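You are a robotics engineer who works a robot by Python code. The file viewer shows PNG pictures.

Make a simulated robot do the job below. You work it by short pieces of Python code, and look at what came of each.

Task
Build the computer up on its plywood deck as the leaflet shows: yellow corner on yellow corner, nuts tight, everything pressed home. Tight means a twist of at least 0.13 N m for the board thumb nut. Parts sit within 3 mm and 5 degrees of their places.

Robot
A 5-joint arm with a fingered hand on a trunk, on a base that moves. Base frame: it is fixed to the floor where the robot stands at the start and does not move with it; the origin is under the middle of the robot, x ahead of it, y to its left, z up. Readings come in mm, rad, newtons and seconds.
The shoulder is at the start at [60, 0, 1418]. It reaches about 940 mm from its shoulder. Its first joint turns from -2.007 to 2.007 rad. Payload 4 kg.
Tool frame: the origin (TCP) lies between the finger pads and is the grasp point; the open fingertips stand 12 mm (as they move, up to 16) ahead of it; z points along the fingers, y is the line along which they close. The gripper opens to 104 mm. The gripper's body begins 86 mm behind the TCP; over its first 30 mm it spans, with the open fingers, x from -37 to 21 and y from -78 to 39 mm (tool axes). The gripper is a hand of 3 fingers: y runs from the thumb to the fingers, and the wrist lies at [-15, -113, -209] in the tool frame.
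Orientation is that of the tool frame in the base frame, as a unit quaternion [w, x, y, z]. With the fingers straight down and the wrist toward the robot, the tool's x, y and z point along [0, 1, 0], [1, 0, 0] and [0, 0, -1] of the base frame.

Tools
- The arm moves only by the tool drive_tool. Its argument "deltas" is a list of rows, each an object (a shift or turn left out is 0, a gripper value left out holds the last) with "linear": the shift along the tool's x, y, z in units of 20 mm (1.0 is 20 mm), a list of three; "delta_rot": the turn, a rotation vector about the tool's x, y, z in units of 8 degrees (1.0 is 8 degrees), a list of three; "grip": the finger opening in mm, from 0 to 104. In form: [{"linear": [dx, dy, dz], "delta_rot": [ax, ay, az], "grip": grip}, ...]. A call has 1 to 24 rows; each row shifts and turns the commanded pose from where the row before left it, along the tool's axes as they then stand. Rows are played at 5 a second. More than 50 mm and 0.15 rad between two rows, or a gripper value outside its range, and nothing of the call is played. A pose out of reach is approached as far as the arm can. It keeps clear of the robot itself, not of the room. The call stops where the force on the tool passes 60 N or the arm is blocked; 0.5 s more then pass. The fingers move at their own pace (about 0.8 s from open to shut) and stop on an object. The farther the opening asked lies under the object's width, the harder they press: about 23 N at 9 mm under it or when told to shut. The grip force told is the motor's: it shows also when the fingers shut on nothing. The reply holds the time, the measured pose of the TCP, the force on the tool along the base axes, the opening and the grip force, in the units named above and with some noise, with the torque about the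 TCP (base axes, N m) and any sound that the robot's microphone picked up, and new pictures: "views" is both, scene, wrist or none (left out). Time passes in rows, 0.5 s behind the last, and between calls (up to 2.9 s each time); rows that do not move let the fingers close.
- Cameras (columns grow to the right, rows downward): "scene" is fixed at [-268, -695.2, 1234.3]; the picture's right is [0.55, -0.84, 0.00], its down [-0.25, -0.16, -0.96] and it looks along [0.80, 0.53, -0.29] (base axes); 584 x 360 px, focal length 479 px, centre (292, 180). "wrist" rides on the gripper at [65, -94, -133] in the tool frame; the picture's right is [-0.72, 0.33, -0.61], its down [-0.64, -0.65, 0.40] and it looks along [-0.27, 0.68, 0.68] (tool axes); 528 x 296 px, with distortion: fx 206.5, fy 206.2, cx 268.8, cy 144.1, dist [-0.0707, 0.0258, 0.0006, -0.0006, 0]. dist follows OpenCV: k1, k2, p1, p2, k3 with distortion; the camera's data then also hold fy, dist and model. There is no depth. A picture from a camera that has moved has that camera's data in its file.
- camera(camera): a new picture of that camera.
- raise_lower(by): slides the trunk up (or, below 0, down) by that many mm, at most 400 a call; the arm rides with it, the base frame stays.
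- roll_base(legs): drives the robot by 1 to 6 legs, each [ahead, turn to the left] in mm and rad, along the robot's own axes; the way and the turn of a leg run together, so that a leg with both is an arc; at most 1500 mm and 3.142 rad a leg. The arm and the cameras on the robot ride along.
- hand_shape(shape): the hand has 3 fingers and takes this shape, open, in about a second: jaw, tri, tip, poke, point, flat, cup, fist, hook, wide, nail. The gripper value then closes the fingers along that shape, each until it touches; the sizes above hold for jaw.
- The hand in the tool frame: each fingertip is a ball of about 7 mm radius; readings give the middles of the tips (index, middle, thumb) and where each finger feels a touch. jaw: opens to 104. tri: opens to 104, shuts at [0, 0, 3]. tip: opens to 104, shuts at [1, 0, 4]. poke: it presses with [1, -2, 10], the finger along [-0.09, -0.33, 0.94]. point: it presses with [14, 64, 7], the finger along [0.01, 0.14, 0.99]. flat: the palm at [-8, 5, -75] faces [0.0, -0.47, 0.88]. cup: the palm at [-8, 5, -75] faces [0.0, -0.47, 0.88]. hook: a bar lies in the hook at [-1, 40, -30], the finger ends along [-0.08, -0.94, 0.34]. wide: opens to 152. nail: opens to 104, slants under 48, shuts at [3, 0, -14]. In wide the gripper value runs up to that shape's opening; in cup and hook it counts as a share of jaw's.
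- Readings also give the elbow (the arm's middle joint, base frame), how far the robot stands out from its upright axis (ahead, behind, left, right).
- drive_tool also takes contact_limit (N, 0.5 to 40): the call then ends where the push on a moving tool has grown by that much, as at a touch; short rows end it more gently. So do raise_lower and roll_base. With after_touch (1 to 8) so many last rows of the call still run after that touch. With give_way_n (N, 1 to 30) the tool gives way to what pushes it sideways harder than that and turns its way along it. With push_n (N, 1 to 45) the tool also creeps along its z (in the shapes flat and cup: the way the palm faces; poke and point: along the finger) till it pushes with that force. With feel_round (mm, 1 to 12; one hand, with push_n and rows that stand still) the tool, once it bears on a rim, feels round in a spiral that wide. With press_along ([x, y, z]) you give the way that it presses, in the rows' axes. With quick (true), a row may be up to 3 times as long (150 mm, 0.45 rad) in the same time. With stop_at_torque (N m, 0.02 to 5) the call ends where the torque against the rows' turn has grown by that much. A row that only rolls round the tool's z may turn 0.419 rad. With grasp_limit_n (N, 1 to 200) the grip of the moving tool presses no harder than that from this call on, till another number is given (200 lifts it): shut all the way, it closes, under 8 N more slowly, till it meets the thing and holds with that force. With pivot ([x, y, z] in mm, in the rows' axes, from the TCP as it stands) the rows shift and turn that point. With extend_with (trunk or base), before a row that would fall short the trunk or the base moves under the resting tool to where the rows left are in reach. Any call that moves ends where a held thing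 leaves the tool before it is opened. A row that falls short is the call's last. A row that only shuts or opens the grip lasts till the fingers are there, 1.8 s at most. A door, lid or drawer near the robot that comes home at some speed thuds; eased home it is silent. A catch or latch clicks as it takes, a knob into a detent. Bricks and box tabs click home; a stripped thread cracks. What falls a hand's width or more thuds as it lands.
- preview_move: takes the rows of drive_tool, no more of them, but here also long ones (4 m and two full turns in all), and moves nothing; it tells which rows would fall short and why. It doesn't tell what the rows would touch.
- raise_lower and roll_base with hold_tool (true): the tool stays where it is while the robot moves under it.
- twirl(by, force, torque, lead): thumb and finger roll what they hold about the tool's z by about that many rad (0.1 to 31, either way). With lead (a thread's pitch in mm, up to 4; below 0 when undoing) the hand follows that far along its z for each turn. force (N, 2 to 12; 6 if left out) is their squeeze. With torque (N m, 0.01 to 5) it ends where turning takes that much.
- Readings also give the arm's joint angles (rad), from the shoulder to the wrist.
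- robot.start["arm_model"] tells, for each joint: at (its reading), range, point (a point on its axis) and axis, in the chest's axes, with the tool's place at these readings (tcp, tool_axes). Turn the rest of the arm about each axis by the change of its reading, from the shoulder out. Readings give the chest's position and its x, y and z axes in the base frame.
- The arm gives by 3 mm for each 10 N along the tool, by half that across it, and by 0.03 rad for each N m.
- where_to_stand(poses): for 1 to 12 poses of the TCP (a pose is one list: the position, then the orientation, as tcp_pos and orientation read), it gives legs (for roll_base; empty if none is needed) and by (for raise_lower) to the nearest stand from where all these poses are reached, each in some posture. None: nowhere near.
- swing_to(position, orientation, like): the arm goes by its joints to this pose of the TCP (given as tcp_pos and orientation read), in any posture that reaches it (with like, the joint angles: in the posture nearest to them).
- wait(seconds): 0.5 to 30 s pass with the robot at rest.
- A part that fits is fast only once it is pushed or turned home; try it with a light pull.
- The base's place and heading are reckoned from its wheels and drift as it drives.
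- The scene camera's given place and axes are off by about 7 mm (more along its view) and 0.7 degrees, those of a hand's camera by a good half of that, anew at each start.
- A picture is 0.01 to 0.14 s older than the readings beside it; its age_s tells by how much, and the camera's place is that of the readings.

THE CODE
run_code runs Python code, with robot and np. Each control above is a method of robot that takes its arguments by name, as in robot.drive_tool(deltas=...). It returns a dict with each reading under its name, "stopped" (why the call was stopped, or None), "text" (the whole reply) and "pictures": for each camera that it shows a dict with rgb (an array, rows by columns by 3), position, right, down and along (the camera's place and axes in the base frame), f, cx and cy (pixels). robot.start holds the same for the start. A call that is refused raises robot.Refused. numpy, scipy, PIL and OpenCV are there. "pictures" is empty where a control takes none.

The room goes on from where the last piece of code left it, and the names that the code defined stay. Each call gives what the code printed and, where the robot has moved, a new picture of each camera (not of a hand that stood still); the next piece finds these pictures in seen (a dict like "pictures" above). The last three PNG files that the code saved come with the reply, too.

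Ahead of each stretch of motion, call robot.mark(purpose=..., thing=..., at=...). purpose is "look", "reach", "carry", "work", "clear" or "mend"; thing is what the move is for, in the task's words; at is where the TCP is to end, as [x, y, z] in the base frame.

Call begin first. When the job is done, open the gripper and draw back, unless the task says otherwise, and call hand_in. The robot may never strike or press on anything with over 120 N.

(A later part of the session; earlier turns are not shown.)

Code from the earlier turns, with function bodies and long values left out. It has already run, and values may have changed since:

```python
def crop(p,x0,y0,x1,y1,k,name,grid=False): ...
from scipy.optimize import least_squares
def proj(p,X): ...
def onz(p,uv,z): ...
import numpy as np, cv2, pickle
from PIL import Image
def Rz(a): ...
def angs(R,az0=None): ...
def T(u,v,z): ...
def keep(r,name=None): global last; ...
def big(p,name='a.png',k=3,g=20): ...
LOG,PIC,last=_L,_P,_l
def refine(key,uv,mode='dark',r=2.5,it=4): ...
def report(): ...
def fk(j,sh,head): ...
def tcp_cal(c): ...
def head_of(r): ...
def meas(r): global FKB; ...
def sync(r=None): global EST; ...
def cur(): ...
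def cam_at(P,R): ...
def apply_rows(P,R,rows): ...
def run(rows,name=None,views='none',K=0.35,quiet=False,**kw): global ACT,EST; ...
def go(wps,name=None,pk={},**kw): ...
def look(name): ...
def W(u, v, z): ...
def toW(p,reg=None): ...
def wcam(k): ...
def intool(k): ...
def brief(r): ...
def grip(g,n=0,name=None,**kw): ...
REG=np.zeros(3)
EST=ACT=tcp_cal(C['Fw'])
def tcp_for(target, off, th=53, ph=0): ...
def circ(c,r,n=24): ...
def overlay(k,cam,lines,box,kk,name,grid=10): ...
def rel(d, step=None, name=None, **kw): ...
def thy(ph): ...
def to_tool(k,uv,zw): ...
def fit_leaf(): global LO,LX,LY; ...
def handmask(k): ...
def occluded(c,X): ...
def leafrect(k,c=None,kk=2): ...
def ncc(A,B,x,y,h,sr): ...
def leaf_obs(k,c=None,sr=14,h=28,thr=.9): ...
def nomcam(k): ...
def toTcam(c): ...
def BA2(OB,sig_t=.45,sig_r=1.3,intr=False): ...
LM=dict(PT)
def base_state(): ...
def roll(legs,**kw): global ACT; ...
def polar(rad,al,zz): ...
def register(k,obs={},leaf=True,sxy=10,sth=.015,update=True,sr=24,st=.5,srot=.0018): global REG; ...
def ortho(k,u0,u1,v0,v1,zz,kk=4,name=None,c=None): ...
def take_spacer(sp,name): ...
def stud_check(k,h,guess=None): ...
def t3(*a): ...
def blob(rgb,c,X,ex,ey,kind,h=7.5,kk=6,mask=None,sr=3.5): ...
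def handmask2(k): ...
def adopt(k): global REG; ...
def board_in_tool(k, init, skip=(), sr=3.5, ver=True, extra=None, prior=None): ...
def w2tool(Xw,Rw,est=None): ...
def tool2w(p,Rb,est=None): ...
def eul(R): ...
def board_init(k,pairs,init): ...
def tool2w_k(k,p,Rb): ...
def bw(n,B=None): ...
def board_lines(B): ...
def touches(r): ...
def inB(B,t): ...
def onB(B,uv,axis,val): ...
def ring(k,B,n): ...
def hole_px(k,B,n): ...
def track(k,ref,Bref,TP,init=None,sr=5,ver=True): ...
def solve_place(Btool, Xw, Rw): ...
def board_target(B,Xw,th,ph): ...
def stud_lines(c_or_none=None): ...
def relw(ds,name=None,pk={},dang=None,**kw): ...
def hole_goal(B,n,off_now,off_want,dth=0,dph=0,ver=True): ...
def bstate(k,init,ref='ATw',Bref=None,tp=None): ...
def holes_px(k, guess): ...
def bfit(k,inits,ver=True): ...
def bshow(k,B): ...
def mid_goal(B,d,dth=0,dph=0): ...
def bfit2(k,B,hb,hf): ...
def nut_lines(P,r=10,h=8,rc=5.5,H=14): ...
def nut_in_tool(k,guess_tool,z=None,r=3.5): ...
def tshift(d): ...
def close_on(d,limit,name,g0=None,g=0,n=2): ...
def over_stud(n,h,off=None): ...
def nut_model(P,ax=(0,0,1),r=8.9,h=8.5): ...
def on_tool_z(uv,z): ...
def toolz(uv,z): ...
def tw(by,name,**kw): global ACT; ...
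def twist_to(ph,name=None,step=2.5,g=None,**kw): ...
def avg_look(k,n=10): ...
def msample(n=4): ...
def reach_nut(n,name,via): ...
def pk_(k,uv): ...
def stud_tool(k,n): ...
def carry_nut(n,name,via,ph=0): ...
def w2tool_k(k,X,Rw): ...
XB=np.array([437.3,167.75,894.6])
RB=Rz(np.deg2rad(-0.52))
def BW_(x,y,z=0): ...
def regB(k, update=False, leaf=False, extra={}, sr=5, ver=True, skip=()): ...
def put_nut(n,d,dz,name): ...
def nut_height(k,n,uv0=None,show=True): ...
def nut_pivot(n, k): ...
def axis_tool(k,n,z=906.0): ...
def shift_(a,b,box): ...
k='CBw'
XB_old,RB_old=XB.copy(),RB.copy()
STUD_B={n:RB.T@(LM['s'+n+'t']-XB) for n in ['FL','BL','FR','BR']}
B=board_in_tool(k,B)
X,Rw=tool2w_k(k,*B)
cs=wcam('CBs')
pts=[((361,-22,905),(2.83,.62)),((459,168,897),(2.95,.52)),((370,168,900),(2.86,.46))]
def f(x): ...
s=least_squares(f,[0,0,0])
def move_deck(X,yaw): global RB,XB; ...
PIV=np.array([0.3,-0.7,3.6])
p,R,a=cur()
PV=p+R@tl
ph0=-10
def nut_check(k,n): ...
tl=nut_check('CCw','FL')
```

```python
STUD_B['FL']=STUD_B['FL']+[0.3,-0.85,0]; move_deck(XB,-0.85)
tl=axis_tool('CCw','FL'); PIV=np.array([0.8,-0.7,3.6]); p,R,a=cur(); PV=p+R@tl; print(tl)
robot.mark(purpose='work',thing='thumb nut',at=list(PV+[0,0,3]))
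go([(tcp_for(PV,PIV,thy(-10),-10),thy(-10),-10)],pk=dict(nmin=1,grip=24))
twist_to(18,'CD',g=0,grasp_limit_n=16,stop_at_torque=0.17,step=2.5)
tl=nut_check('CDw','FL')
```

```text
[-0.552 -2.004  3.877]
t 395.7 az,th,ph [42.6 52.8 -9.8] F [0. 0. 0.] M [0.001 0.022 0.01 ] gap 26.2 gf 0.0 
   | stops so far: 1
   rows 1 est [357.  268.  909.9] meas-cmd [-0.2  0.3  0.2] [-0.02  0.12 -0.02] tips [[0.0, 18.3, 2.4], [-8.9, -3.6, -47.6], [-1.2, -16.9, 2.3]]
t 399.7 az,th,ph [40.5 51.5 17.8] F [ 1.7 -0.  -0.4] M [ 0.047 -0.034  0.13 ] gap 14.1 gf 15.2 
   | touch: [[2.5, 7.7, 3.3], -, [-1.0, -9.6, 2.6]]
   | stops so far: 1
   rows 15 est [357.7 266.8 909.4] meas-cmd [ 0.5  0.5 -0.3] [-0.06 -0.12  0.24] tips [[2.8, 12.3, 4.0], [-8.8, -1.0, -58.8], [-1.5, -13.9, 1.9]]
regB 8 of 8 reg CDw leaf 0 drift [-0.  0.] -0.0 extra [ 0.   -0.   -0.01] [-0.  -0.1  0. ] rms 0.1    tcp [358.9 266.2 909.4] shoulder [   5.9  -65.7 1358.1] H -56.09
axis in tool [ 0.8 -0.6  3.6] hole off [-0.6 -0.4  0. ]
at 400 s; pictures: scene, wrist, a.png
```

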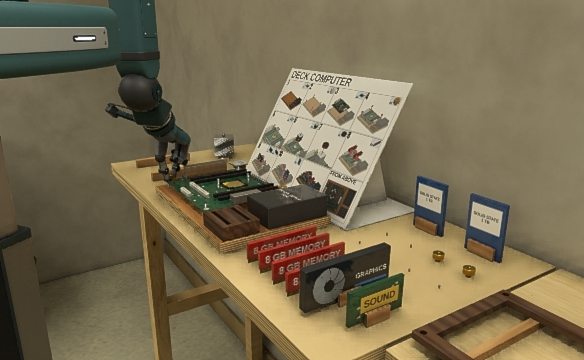

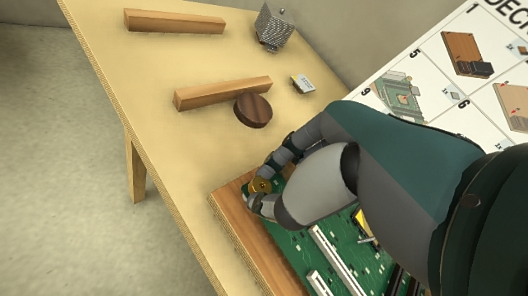

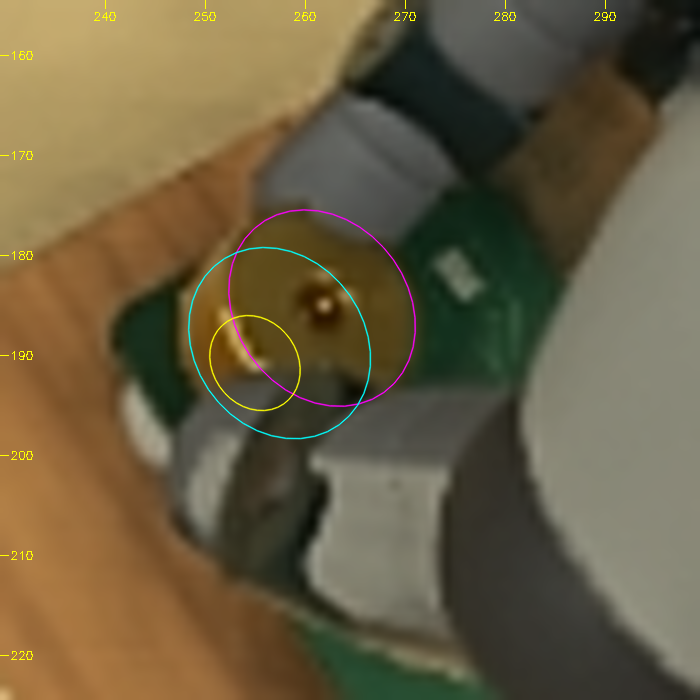

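```python
twist_to(40,'CE',stop_at_torque=0.08,step=2.5)
print(last['stopped']); print(msample(4))
tl=nut_check('CEw','FL')
```

```text
t 402.2 az,th,ph [39.4 45.2 40.1] F [2.2 0.4 0. ] M [ 0.029 -0.042  0.14 ] gap 13.1 gf 15.8 
   | touch: [[1.0, 8.5, 4.4], -, [4.0, -9.8, 2.6]]
   | stops so far: 1
   rows 11 est [357.7 265.8 908.9] meas-cmd [ 1.2  1.  -0.3] [ 0.22 -0.21  0.13] tips [[0.5, 10.6, 4.7], [-8.8, -1.0, -58.8], [2.8, -15.2, 2.2]]
None
[-0.01, -0.09, 0.11] [2.48, -0.44, 0.3] [0.5, 10.6, 4.7] [2.8, -15.2, 2.2] 15.8
[-0.05, -0.08, 0.1] [2.67, -0.4, 0.0] [0.5, 10.6, 4.7] [2.8, -15.2, 2.2] 15.9
[0.0, -0.06, 0.04] [2.77, 0.57, 0.28] [0.5, 10.6, 4.7] [2.8, -15.2, 2.2] 16.1
[0.01, -0.03, 0.08] [2.54, 0.49, 0.29] [0.5, 10.6, 4.7] [2.8, -15.2, 2.2] 15.8
[-0.008 -0.062  0.094]
regB few 0
Traceback (most recent call last):
  File "code156", line 3, in <module>
    tl=nut_check('CEw','FL')
  File "code154", line 12, in nut_check
    regB(k); tl=axis_tool(k,n); c=wcam(k); S=LM['s'+n+'t']; uv=refine(k,proj(c,np.r_[S[:2],909.0]),'dark',2.5); e=onz(c,uv,909.0)-np.r_[S[:2],909.0]
    ~~~~^^^
  File "code143", line 23, in regB
    if ver: print('regB',len(good),'of',len(obs),buf.getvalue().split('[[')[0].strip(),buf.getvalue().split('\n')[1])
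                             ^^^^
UnboundLocalError: cannot access local variable 'good' where it is not associated with a value
at 404 s; pictures: scene, wrist
```

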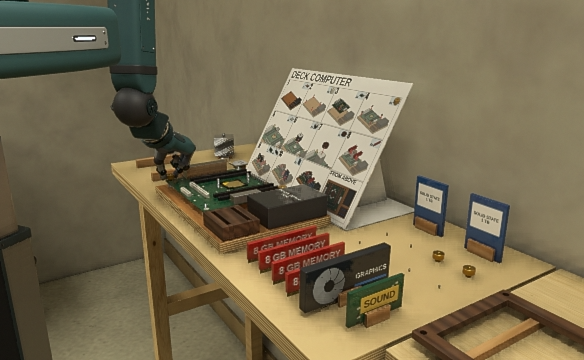

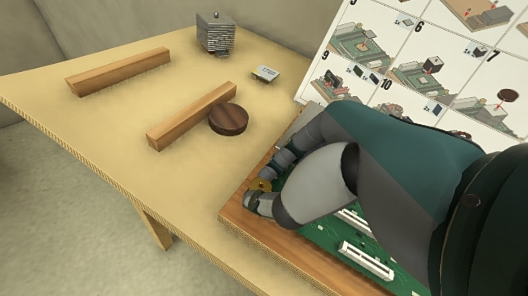

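```python
sync(); grip(27,0)
twist_to(-3,'CF',step=7)
tl=nut_check('CFw','FL')
```

```text
t 405.6 az,th,ph [38.9 45.1 39.9] F [-3.7 -3.9  2.5] M [-0.002 -0.098 -0.15 ] gap 28.6 gf 0.1 
   | mean force: [-1.93, -0.52, 2.56]
   | touch: [[0.2, 34.9, -15.4], -, -]
   | stops so far: 1
   rows 1 est [358.1 264.  909.2] meas-cmd [-1.1 -6.3  1.8] [-0.01 -0.17 -0.42] tips [[0.9, 17.6, 3.3], [-9.4, -5.5, -48.9], [0.0, -22.4, 3.4]]
t 407.8 az,th,ph [42.2 53.4 -2.6] F [0.2 0.3 0.3] M [-0.013  0.005 -0.01 ] gap 28.9 gf 0.1 
   | stops so far: 1
   rows 9 est [357.3 268.2 909.5] meas-cmd [ 0.1  1.7 -0.6] [-0.01  0.45 -0.16] tips [[0.4, 21.6, 4.2], [-8.9, -4.5, -46.6], [0.0, -22.4, 3.4]]
regB 11 of 12 reg CFw leaf 0 drift [-0.1  0.3] -0.04 extra [-0.3   0.18  0.32] [-0.1  0.9 -0.6] rms 0.13    tcp [355.7 265.8 909.5] shoulder [   7.7  -66.2 1357.9] H -56.1
axis in tool [-0.5  2.4  3. ] hole off [-0.5 -0.6  0. ]
at 408 s; pictures: scene, wrist, a.png
```

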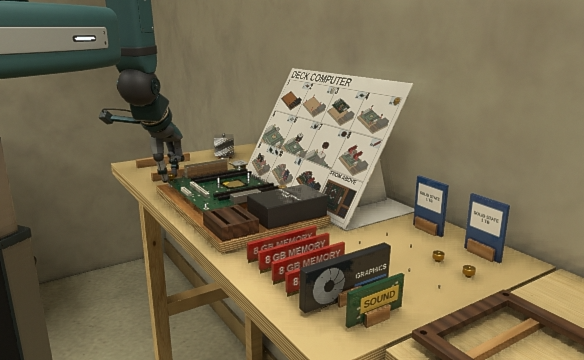

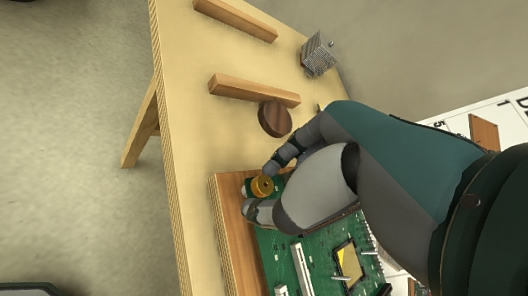

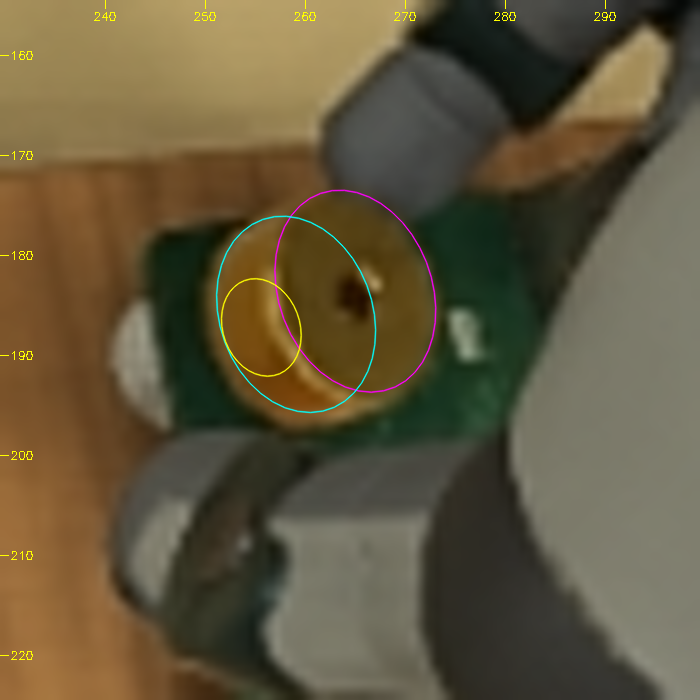

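```python
def deck_scene(k,ref='BFs'):
    a=PIC[ref]['rgb'].astype(float); b=PIC[k]['rgb'].astype(float); cs=wcam('CBs'); pts=[]
    for P_,bx in [((361,-22,905),(204,204,252,248)),((459,168,897),(212,176,250,192)),((370,168,900),(175,180,210,200)),((480,-63,890),(275,205,322,230)),((437,64,900),(222,186,250,203))]:
        x0,y0,x1,y1=bx; A=a[y0:y1,x0:x1].mean(2).astype(np.float32); B_=b[y0-8:y1+8,x0-8:x1+12].mean(2).astype(np.float32)
        m=cv2.matchTemplate(B_,A,cv2.TM_CCOEFF_NORMED); iy,ix=np.unravel_index(m.argmax(),m.shape)
        w=np.array([[1,0,ix],[0,1,iy]],np.float32)
        try: cc,w=cv2.findTransformECC(A,B_,w,cv2.MOTION_TRANSLATION,(3,100,1e-6),None,1)
        except Exception: continue
        if cc>.9: pts.append((P_,w[:,2]-8))
    f=lambda x:np.concatenate([proj(cs,XB_old+[x[0],x[1],0]+Rz(x[2]/1000)@(np.array(p_)-XB_old))-proj(cs,np.array(p_,float))-d for p_,d in pts])
    s=least_squares(f,[0,0,0],loss='soft_l1',f_scale=.1); print('deck',k,len(pts),(XB_old[:2]+s.x[:2]).round(1),round(-0.52+np.rad2deg(s.x[2]/1000),2),np.abs(s.fun).max().round(2)); return np.r_[XB_old[:2]+s.x[:2],894.6],-0.52+np.rad2deg(s.x[2]/1000)
for k in ['BYs','CBs','CDs','CEs','CFs']: Xn,yn=deck_scene(k)
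```

```text
deck BYs 5 [437.2 167.7] -0.5 0.07
deck CBs 5 [441.4 161.7] -1.02 0.73
deck CDs 5 [441.4 161.8] -0.96 0.77
deck CEs 5 [441.4 161.7] -0.92 0.91
deck CFs 5 [442.5 162.6] -1.21 1.11
at 408 s; pictures: none, as the robot has not moved
```

```python
move_deck((442.2,162.8,894.6),-1.12)
regB('CFw'); tl=axis_tool('CFw','FL',905.5); p,R,a=cur(); PV=p+R@tl; print(tl)
go([(tcp_for(PV,PIV,thy(-20),-20),thy(-20),-20)],'CG',pk=dict(rstep=.09,step=5,grip=26))
def nut_check(k,n,ztop=908.5):
    regB(k); tl=axis_tool(k,n,ztop-3); c=wcam(k); S=LM['s'+n+'t']; uv=refine(k,proj(c,np.r_[S[:2],ztop]),'dark',2.5); e=onz(c,uv,ztop)-np.r_[S[:2],ztop]
    print('axis in tool',tl.round(1),'hole off',e.round(1))
    overlay(k,c,nut_lines(np.r_[S[:2],ztop],8.9,8.5,4.5),(230,155,300,225),10,'a.png'); return tl
tl=nut_check('CGw','FL')
```

```text
regB 11 of 12 reg CFw leaf 0 drift [-0.1  0.3] -0.04 extra [-0.3   0.18  0.32] [-0.1  0.9 -0.6] rms 0.13    tcp [357.3 267.1 909.5] shoulder [   7.7  -66.2 1357.9] H -56.1
[-0.484  2.421  3.471]
t 409.5 az,th,ph [ 43.4  51.4 -19.7] F [ 1.3 -0.2 -0.6] M [ 0.02  0.03 -0.01] gap 24.4 gf 0.0 
   | touch: [[1.8, 7.8, 2.6], -, [0.8, -9.3, 1.4]]
   | stops so far: 1
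   rows 6 est [359.7 270.2 909.9] meas-cmd [-0.3  0.3  0.3] [ 0.16  0.26 -0.26] tips [[1.1, 14.5, 2.9], [-8.5, -3.8, -48.1], [0.3, -17.0, 2.0]]
regB 9 of 11 reg CGw leaf 0 drift [-0.1  0.7] -0.1 extra [-0.54  0.17  0.41] [-0.3  0.1 -0.4] rms 0.22    tcp [359.8 268.3 909.9] shoulder [   7.6  -66.2 1357.9] H -56.1
axis in tool [ 1.2 -0.1  3.5] hole off [-0.1 -0.9  0. ]
at 409 s; pictures: scene, wrist, a.png
```

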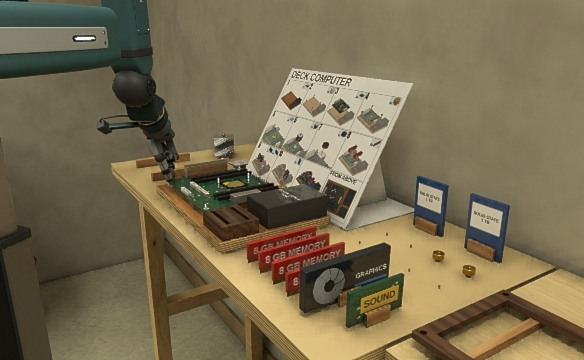

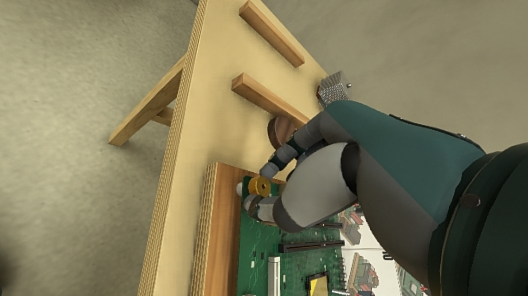

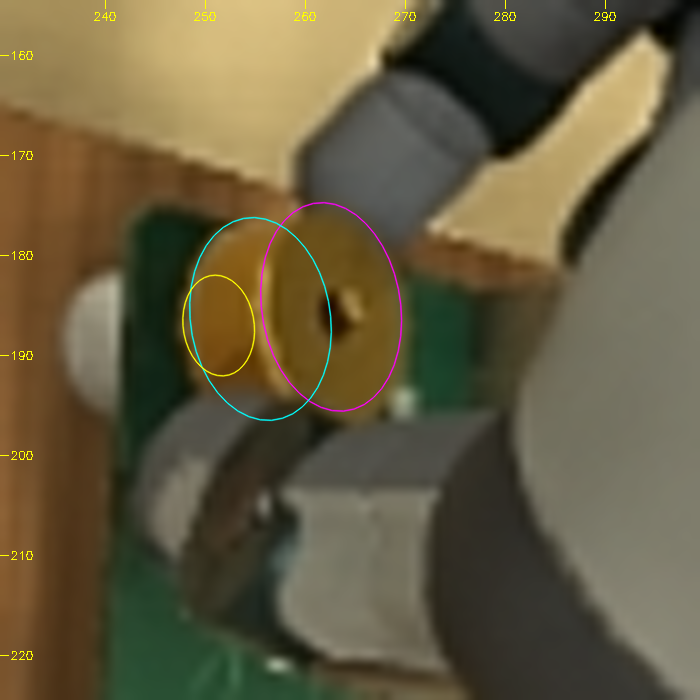

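```python
p,R,a=cur(); PV=p+R@PIV
twist_to(20,'CH',g=0,grasp_limit_n=200,stop_at_torque=0.17,step=2.8)
print(last['stopped'])
if touches(last)[0] is not None: print(msample(6))
tl=nut_check('CHw','FL')
```

```text
t 415.6 az,th,ph [40.5 51.2 20.3] F [ 1.5  2.8 -0.4] M [-0.001 -0.022  0.02 ] gap 8.3 gf 22.9 STOP
   | stops so far: 1
   | stopped in row 18: the held thing left the tool; the commanded pose is now the measured one
   rows 18 est [363.2 272.4 910. ] meas-cmd [2.6 3.9 0.4] [ 0.35 -0.04 -0.12] tips [[3.1, 0.7, 0.1], [-9.5, -2.9, -57.9], [13.4, 6.6, -4.1]]
stopped in row 18: the held thing left the tool; the commanded pose is now the measured one
regB 11 of 11 reg CHw leaf 0 drift [ 0.1 -0.1] 0.01 extra [-0.06  0.07  0.1 ] [-0.2  0.1 -0.2] rms 0.14    tcp [371.  275.3 910. ] shoulder [   8.1  -66.1 1357.9] H -56.1
axis in tool [ -2.6 -13.5   3.8] hole off [-0.2 -0.3  0. ]
at 416 s; pictures: scene, wrist, a.png
```

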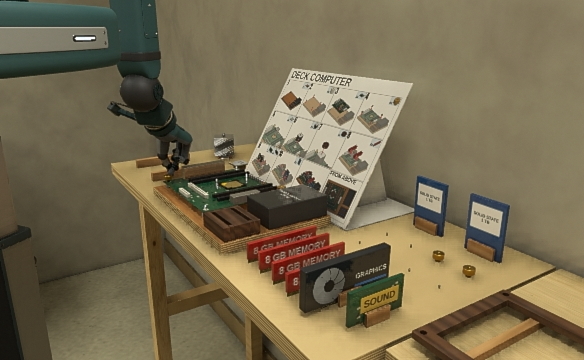

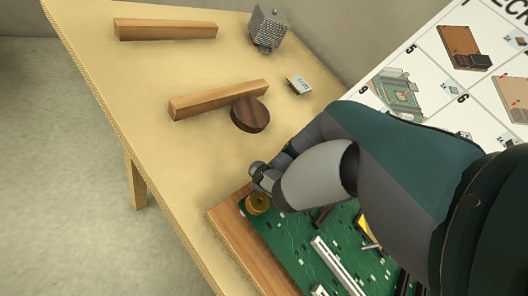

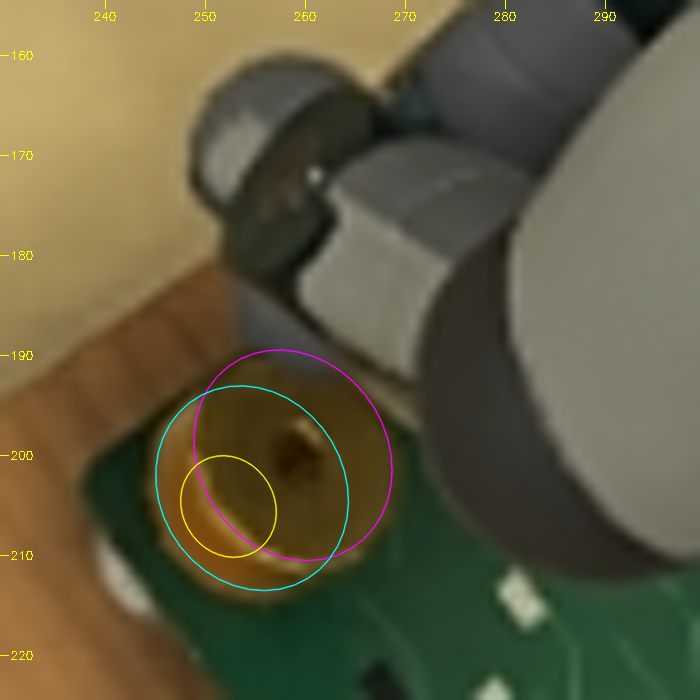

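```python
sync(); ACT=EST
for k in ['CGs','CHs']: Xn,yn=deck_scene(k)
print(last['text'][:420])
crop(PIC['CHs'],140,120,240,200,12,'a.png',10)
```

```text
deck CGs 5 [442.4 162.6] -1.19 1.16
deck CHs 5 [437.3 160.2] -0.13 3.78
time_s: 415.6
tcp_pos: [444.9, 107.7, 910.6]
orientation: [-0.078, 0.697, 0.709, 0.077]
force: [2.5, 2.0, -0.4]
moment: [-0.01, -0.02, 0.02]
finger_gap: 8.3
grip_force: 22.9
shape: tip
fingertips: [[3.1, 0.7, 0.1], [-9.5, -2.9, -57.9], [13.4, 6.6, -4.1]]
joint angles: [-1.686, 1.14, 0.0, 1.995, 0.0, -0.674, 0.356]
elbow: [295.4, 33.0, 1465.8]
joints allow a turn about the tool's z of: [0.0, 0.0]
trunk travel left (do
at 416 s; pictures: a.png
```

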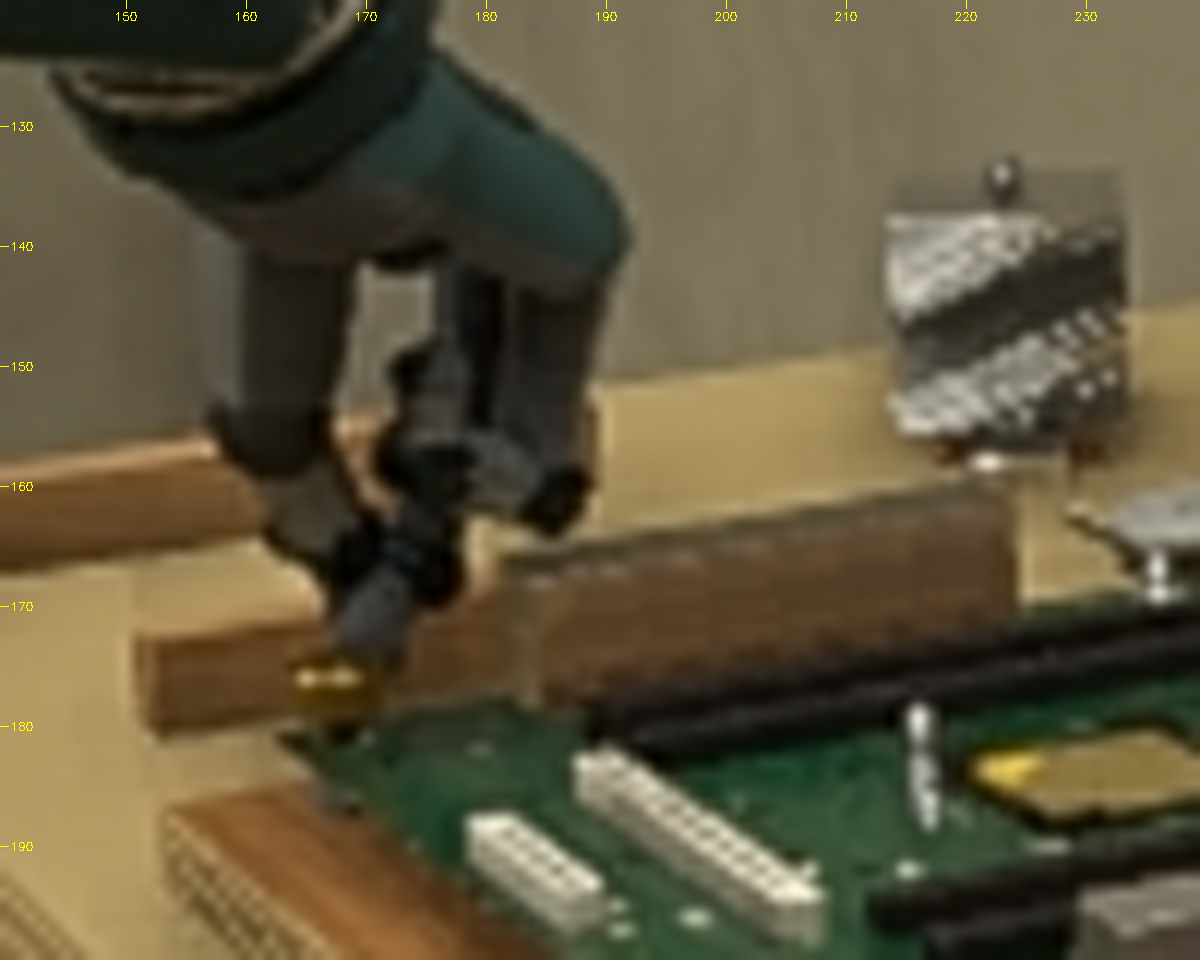

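```python
move_deck((436.8,160.3,894.6),0.2)
PIC['CHw'].pop('fix',None); regB('CHw',sr=7); tl=axis_tool('CHw','FL',904.2); p,R,a=cur(); PV=p+R@tl; print(tl,toW(PV))
robot.mark(purpose='mend',thing='thumb nut',at=list(PV+[0,0,3.6]))
tg=tcp_for(PV,PIV,thy(-12),-12)
go([(p+[0,0,11]+R@[0,-3,0],thy(14),14),(tg+[0,0,13],thy(-6),-6),(tg+[0,0,7],thy(-12),-12),(tg,thy(-12),-12)],'CI',pk=dict(rstep=.09,step=5,grip=31,gspan=(0.1,.45)))
tl=nut_check('CIw','FL'); print(touches(last))
```

```text
regB 11 of 11 reg CHw leaf 0 drift [-0.4  0.6] -0.07 extra [-0.05  0.08  0.1 ] [-0.2  0.1 -0.2] rms 0.14    tcp [363.1 271.2 910. ] shoulder [   8.1  -66.1 1357.9] H -56.1
[ -2.895 -13.53    5.095] [351.519 265.358 904.331]
t 418.4 az,th,ph [ 43.   52.4 -12.4] F [ 0.5 -0.3 -0.5] M [-0.001 -0.022 -0.03 ] gap 32.5 gf 0.1 
   | stops so far: 1
   rows 11 est [351.9 265.  907.7] meas-cmd [-1.  -2.  -0.7] [-0.19 -0.16  0.26] tips [[-0.3, 21.8, 4.5], [-8.3, -3.6, -47.0], [0.2, -24.0, 2.1]]
regB 8 of 10 reg CIw leaf 0 drift [-0.1 -0.4] 0.04 extra [ 0.32 -0.14 -0.29] [ 0.  -1.   0.4] rms 0.2    tcp [351.5 263.5 907.7] shoulder [   7.7  -66.2 1357.9] H -56.09
axis in tool [0.9 0.4 2.7] hole off [ 0.8 -0.1  0. ]
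[None, None, None]
at 418 s; pictures: scene, wrist, a.png
```

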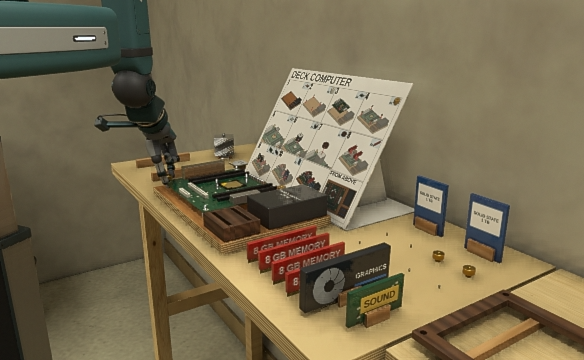

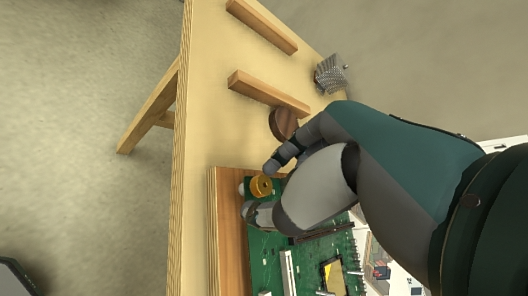

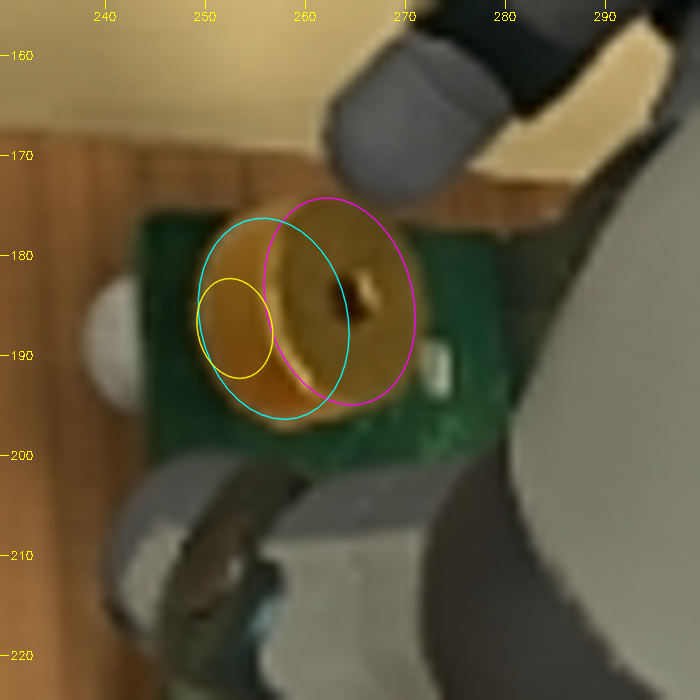

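```python
def tighten(ph_first,ph_max,S=19,goal=0.155,inc=4,name=None,holds=4):
    log=[]
    def rec():
        t=last['fingertips']; ph=np.rad2deg(cur()[2][2]); log.append(last['moment'][2])
        print(round(ph,1),'Mz',last['moment'][2],'F',last['force'],'idx',t[0],'th',t[2],'gf',last['grip_force'],last['stopped'] or '')
        bad=(t[2][0]-t[0][0]>4.0) or t[2][1]>-9.0 or t[2][0]>5 or (last['stopped'] and 'left' in last['stopped'])
        done=len(log)>=3 and np.mean(log[-3:])>=goal
        return bad,done
    twist_to(ph_first,g=0,grasp_limit_n=S,step=2.8,quiet=True); bad,done=rec(); ph=ph_first; nh=0
    while not(bad or done):
        if ph<ph_max-.5 and log[-1]<goal+.01: ph=min(ph+inc,ph_max); twist_to(ph,step=4,quiet=True)
        else:
            nh+=1
            if nh>holds: break
            keep(robot.wait(seconds=0.5))
        bad,done=rec()
    print('bad',bad,'done',done,'best3',max([np.mean(log[i:i+3]) for i in range(max(1,len(log)-2))]).round(3))
    sync(); grip(27,0,name); return log
p,R,a=cur(); PV=p+R@(np.array([0.6,0.7,2.7+1.2]))
robot.mark(purpose='work',thing='thumb nut',at=list(PV+[0,0,3.6]))
go([(tcp_for(PV,PIV,thy(-12),-12),thy(-12),-12)],pk=dict(nmin=1,grip=27),quiet=True)
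log=tighten(3,22,name='CJ')
tl=nut_check('CJw','FL'); deck_scene('CJs')
```

```text
3.0 Mz 0.0 F [-0.6, 0.7, 0.2] idx [1.9, 7.4, 4.0] th [-3.4, -12.1, 2.8] gf 18.6 
7.1 Mz 0.07 F [-0.9, -2.2, -1.0] idx [1.9, 7.4, 4.0] th [-3.4, -12.1, 2.8] gf 18.9 
11.1 Mz 0.08 F [-1.5, -1.8, -0.1] idx [2.5, 7.2, 3.8] th [-4.2, -12.4, 2.0] gf 19.4 
15.0 Mz 0.1 F [-2.7, -2.3, 0.3] idx [2.5, 7.2, 3.8] th [-4.2, -12.4, 2.0] gf 19.2 
19.0 Mz 0.09 F [-2.3, -4.2, -1.1] idx [2.5, 7.2, 3.8] th [-2.3, -11.4, 2.7] gf 18.5 
22.0 Mz -0.01 F [-0.9, 0.6, -0.2] idx [2.6, 6.9, 3.7] th [-0.6, -12.0, 1.7] gf 18.5 
21.9 Mz 0.0 F [0.7, 1.4, 1.0] idx [2.6, 6.9, 3.7] th [-4.0, -10.5, 1.8] gf 18.7 
21.9 Mz -0.02 F [0.3, 1.9, -0.2] idx [2.6, 6.9, 3.7] th [-4.0, -10.5, 1.8] gf 19.0 
21.9 Mz -0.04 F [-0.7, 1.1, 0.0] idx [2.6, 6.9, 3.7] th [-4.4, -11.3, 2.1] gf 19.5 
21.9 Mz 0.01 F [1.2, 0.5, 0.2] idx [1.0, 6.8, 3.5] th [-4.4, -11.3, 2.1] gf 18.9 
bad None done False best3 0.09
t 429.1 az,th,ph [40.2 50.6 22.2] F [-5.5 -4.3  5.9] M [ 0.117 -0.276 -0.07 ] gap 28.7 gf 0.1 
   | mean force: [-2.55, -0.06, 3.76]
   | touch: [[-0.9, 34.1, -14.4], -, -]
   | stops so far: 1
   rows 1 est [353.5 263.9 907.7] meas-cmd [-0.7 -2.9  2.9] [ 0.39 -0.07 -0.6 ] tips [[1.2, 17.6, 3.6], [-8.5, -5.4, -48.0], [0.0, -22.2, 2.0]]
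regB 7 of 7 reg CJw leaf 0 drift [ 0. -0.] 0.01 extra [ 0.4  -0.52 -0.79] [-0.2 -0.4  0.2] rms 0.12    tcp [354.5 260.5 907.7] shoulder [   6.8  -66.3 1357.8] H -56.1
axis in tool [ 3.6 -1.4  4.2] hole off [ 0.1 -0.7  0. ]
deck CJs 5 [437.  159.6] -0.0 3.99
at 429 s; pictures: scene, wrist, a.png
```

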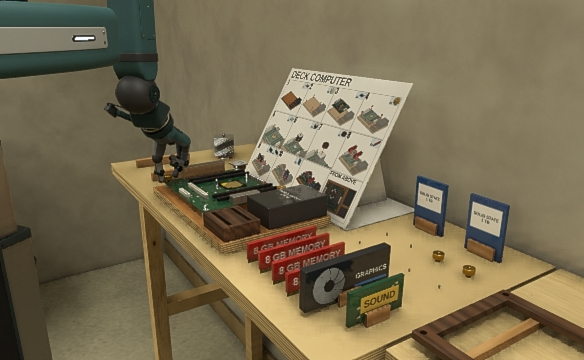

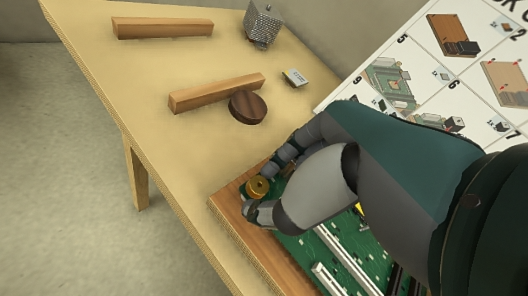

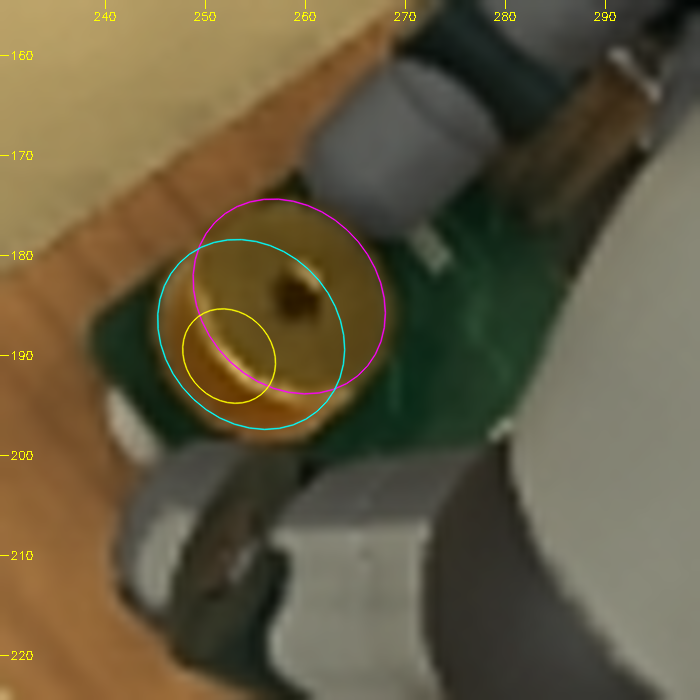

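```python
p,R,a=cur(); PV=p+R@axis_tool('CJw','FL',905.8)
twist_to(-5,'CK',step=7)
tl=nut_check('CKw','FL')
ims=[cv2.resize(np.clip(PIC[k]['rgb'][160:215,238:293].astype(float)*g,0,255).astype(np.uint8),None,fx=9,fy=9,interpolation=cv2.INTER_CUBIC) for k,g in [('BMw',1.6),('BKw',1.8),('BYw',1.3),('BXw',1.3),('CDw',1.3),('CEw',1.3)]]
Image.fromarray(np.vstack([np.hstack(ims[:3]),np.hstack(ims[3:])])).save('b.png'); deck_scene('CKs')
```

```text
t 430.7 az,th,ph [42.7 53.  -4.6] F [-0.1  0.1  0.3] M [-0.035  0.007  0.   ] gap 28.8 gf 0.1 
   | stops so far: 1
   rows 6 est [351.3 268.  908.2] meas-cmd [-0.1  1.  -0.6] [ 0.19  0.16 -0.18] tips [[0.1, 21.7, 4.5], [-8.7, -4.1, -47.3], [0.0, -22.2, 2.0]]
regB 11 of 11 reg CKw leaf 0 drift [ 0. -0.] 0.0 extra [-0.34  0.18  0.35] [-0.1  0.9 -0.6] rms 0.12    tcp [352.8 267.  908.2] shoulder [   7.2  -64.9 1358.1] H -56.09
axis in tool [-1.2 -3.   2.1] hole off [ 0.2 -0.5  0. ]
deck CKs 5 [437.  159.8] -0.07 3.81
at 431 s; pictures: scene, wrist, a.png, b.png
```

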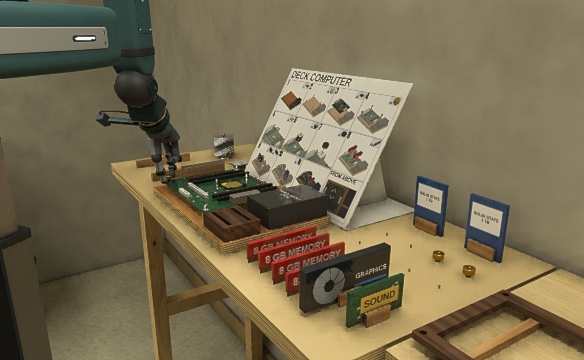

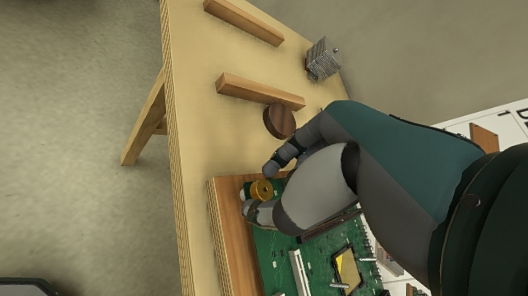

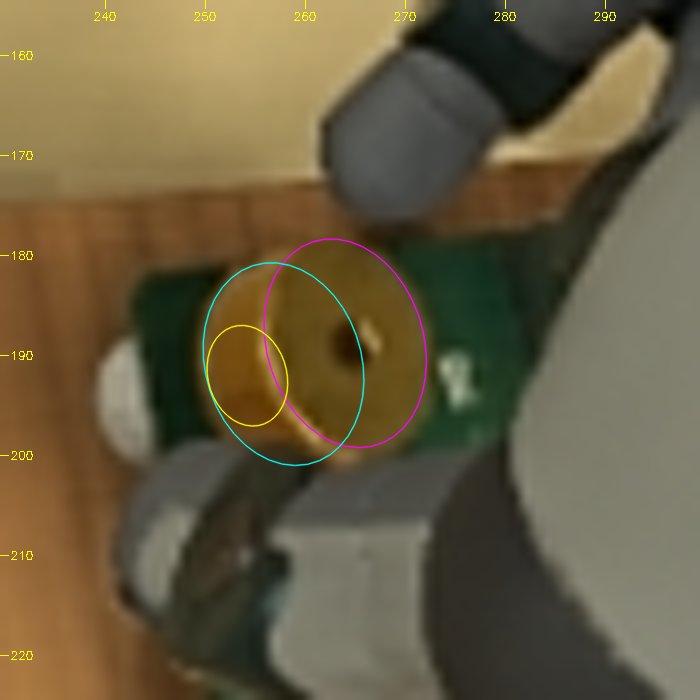

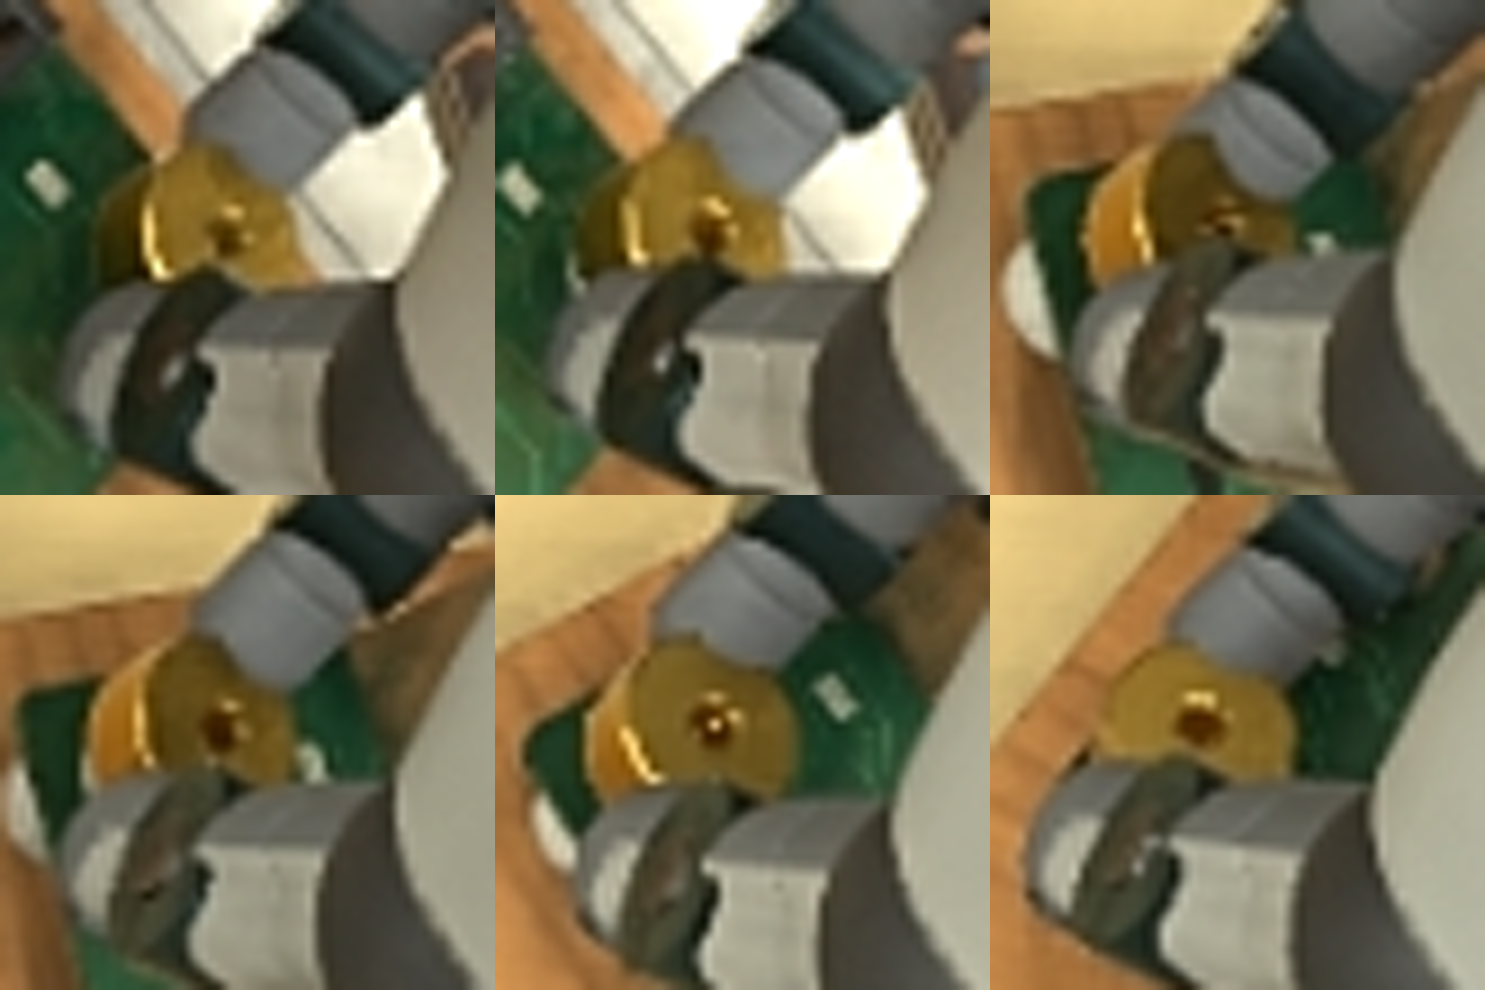

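```python
from scipy.ndimage import map_coordinates
def nut_phase(k,centre,ztop,plot=None):
    c=wcam(k); img=PIC[k].get('f32',PIC[k]['rgb'].astype(float))
    th_=np.deg2rad(np.arange(0,360,2.)); rr=np.arange(6.5,11.6,.1)
    P=np.array([[centre[0]+r*np.cos(t),centre[1]+r*np.sin(t),ztop] for t in th_ for r in rr]); uv=proj(c,P)
    S=np.stack([map_coordinates(img[:,:,i],[uv[:,1],uv[:,0]],order=3) for i in range(3)],-1).reshape(len(th_),len(rr),3)
    return th_,rr,S
avg_look('CKw')
def polar_strip(k,X,z):
    t,r,S=nut_phase(k,X,z); return cv2.resize(np.clip(S.transpose(1,0,2)*1.5,0,255).astype(np.uint8),None,fx=8,fy=4,interpolation=cv2.INTER_CUBIC)
strips=[polar_strip('Gw',onz(wcam('Gw'),refine('Gw',(157,143),'dark',4),873.5),873.5)]
for k in ['CCw','CFw','CIw','CKw']:
    c=wcam(k); uv=refine(k,{'CCw':(263,188),'CFw':(264.7,184),'CIw':(264.3,184.3),'CKw':(264.5,189)}[k],'dark',2.5); strips.append(polar_strip(k,onz(c,uv,908.5),908.5))
Image.fromarray(np.vstack(strips)).save('a.png')
```

```text
at 431 s; pictures: a.png
```

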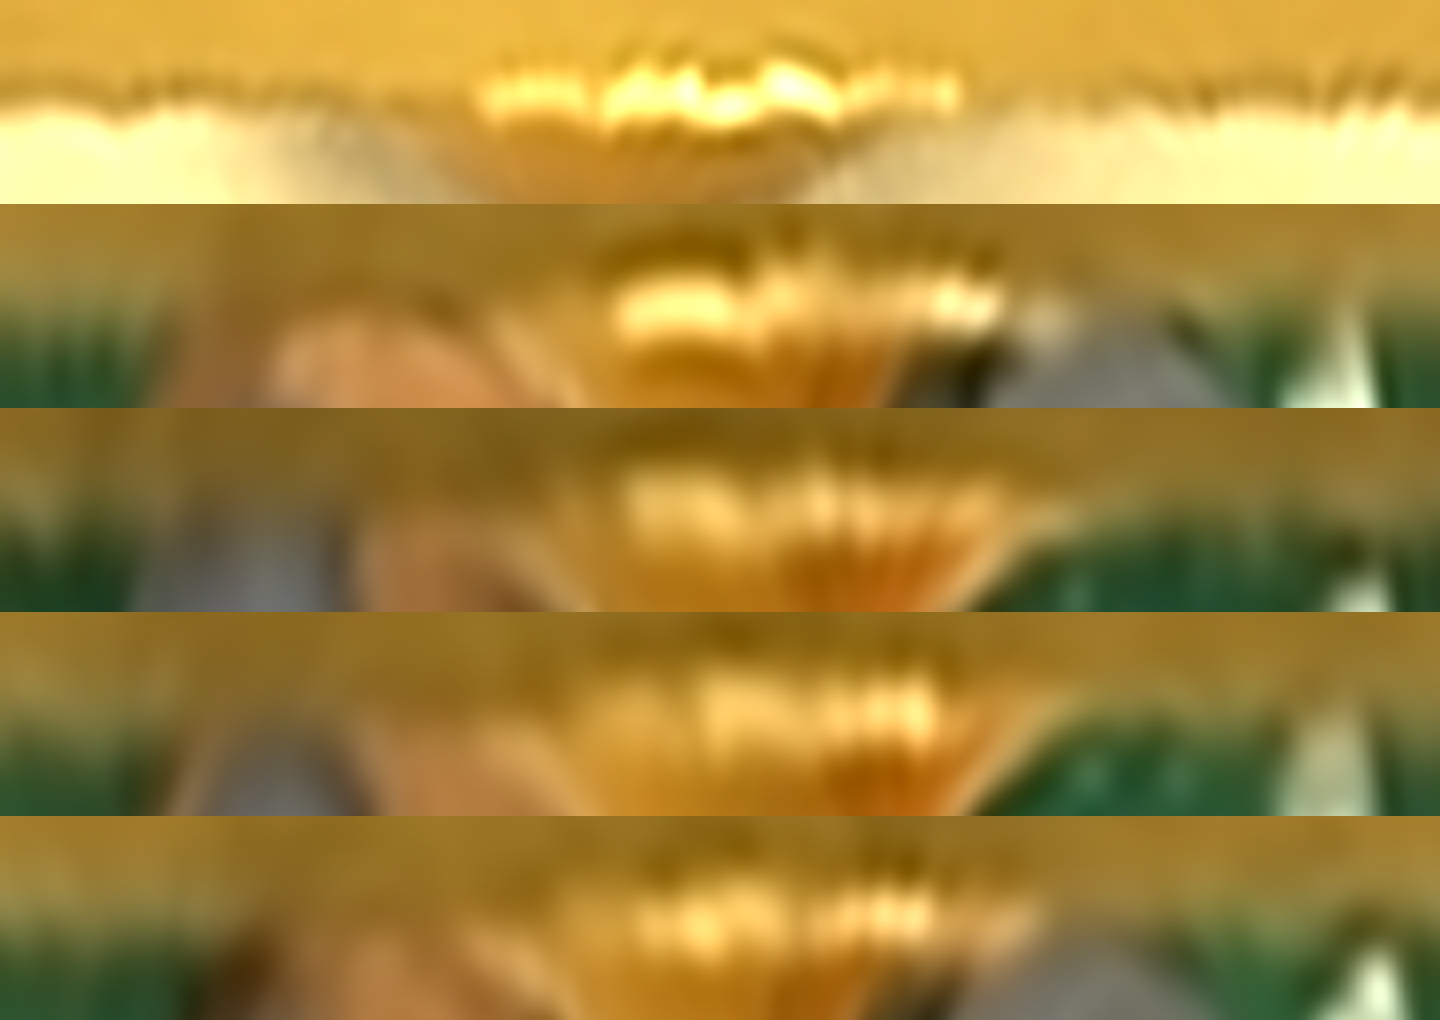

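```python
tl=axis_tool('CKw','FL',906.0); p,R,a=cur(); PV=p+R@tl+Rz(REG[2])@T(0.2,-0.4,0)
go([(tcp_for(PV,PIV,thy(-22),-22),thy(-22),-22)],'CL',pk=dict(rstep=.09,step=5))
tl=nut_check('CLw','FL')
```

```text
t 431.9 az,th,ph [ 43.8  50.8 -21.7] F [ 0.7 -0.2 -0.1] M [ 0.015  0.017 -0.01 ] gap 28.8 gf 0.1 
   | stops so far: 1
   rows 5 est [350.7 265.2 910.1] meas-cmd [ 0.2  0.3 -0.6] [ 0.15  0.13 -0.18] tips [[0.1, 21.7, 4.5], [-8.7, -4.1, -47.3], [0.0, -22.2, 2.0]]
regB 9 of 11 reg CLw leaf 0 drift [ 0.5 -0.8] 0.09 extra [-0.02 -0.    0.01] [-0.2  0.5 -0.5] rms 0.17    tcp [352.1 264.6 910.1] shoulder [   7.2  -65.  1358.1] H -56.1
axis in tool [ 1.2 -0.8  4.4] hole off [-0.5 -0.3  0. ]
at 432 s; pictures: scene, wrist, a.png
```

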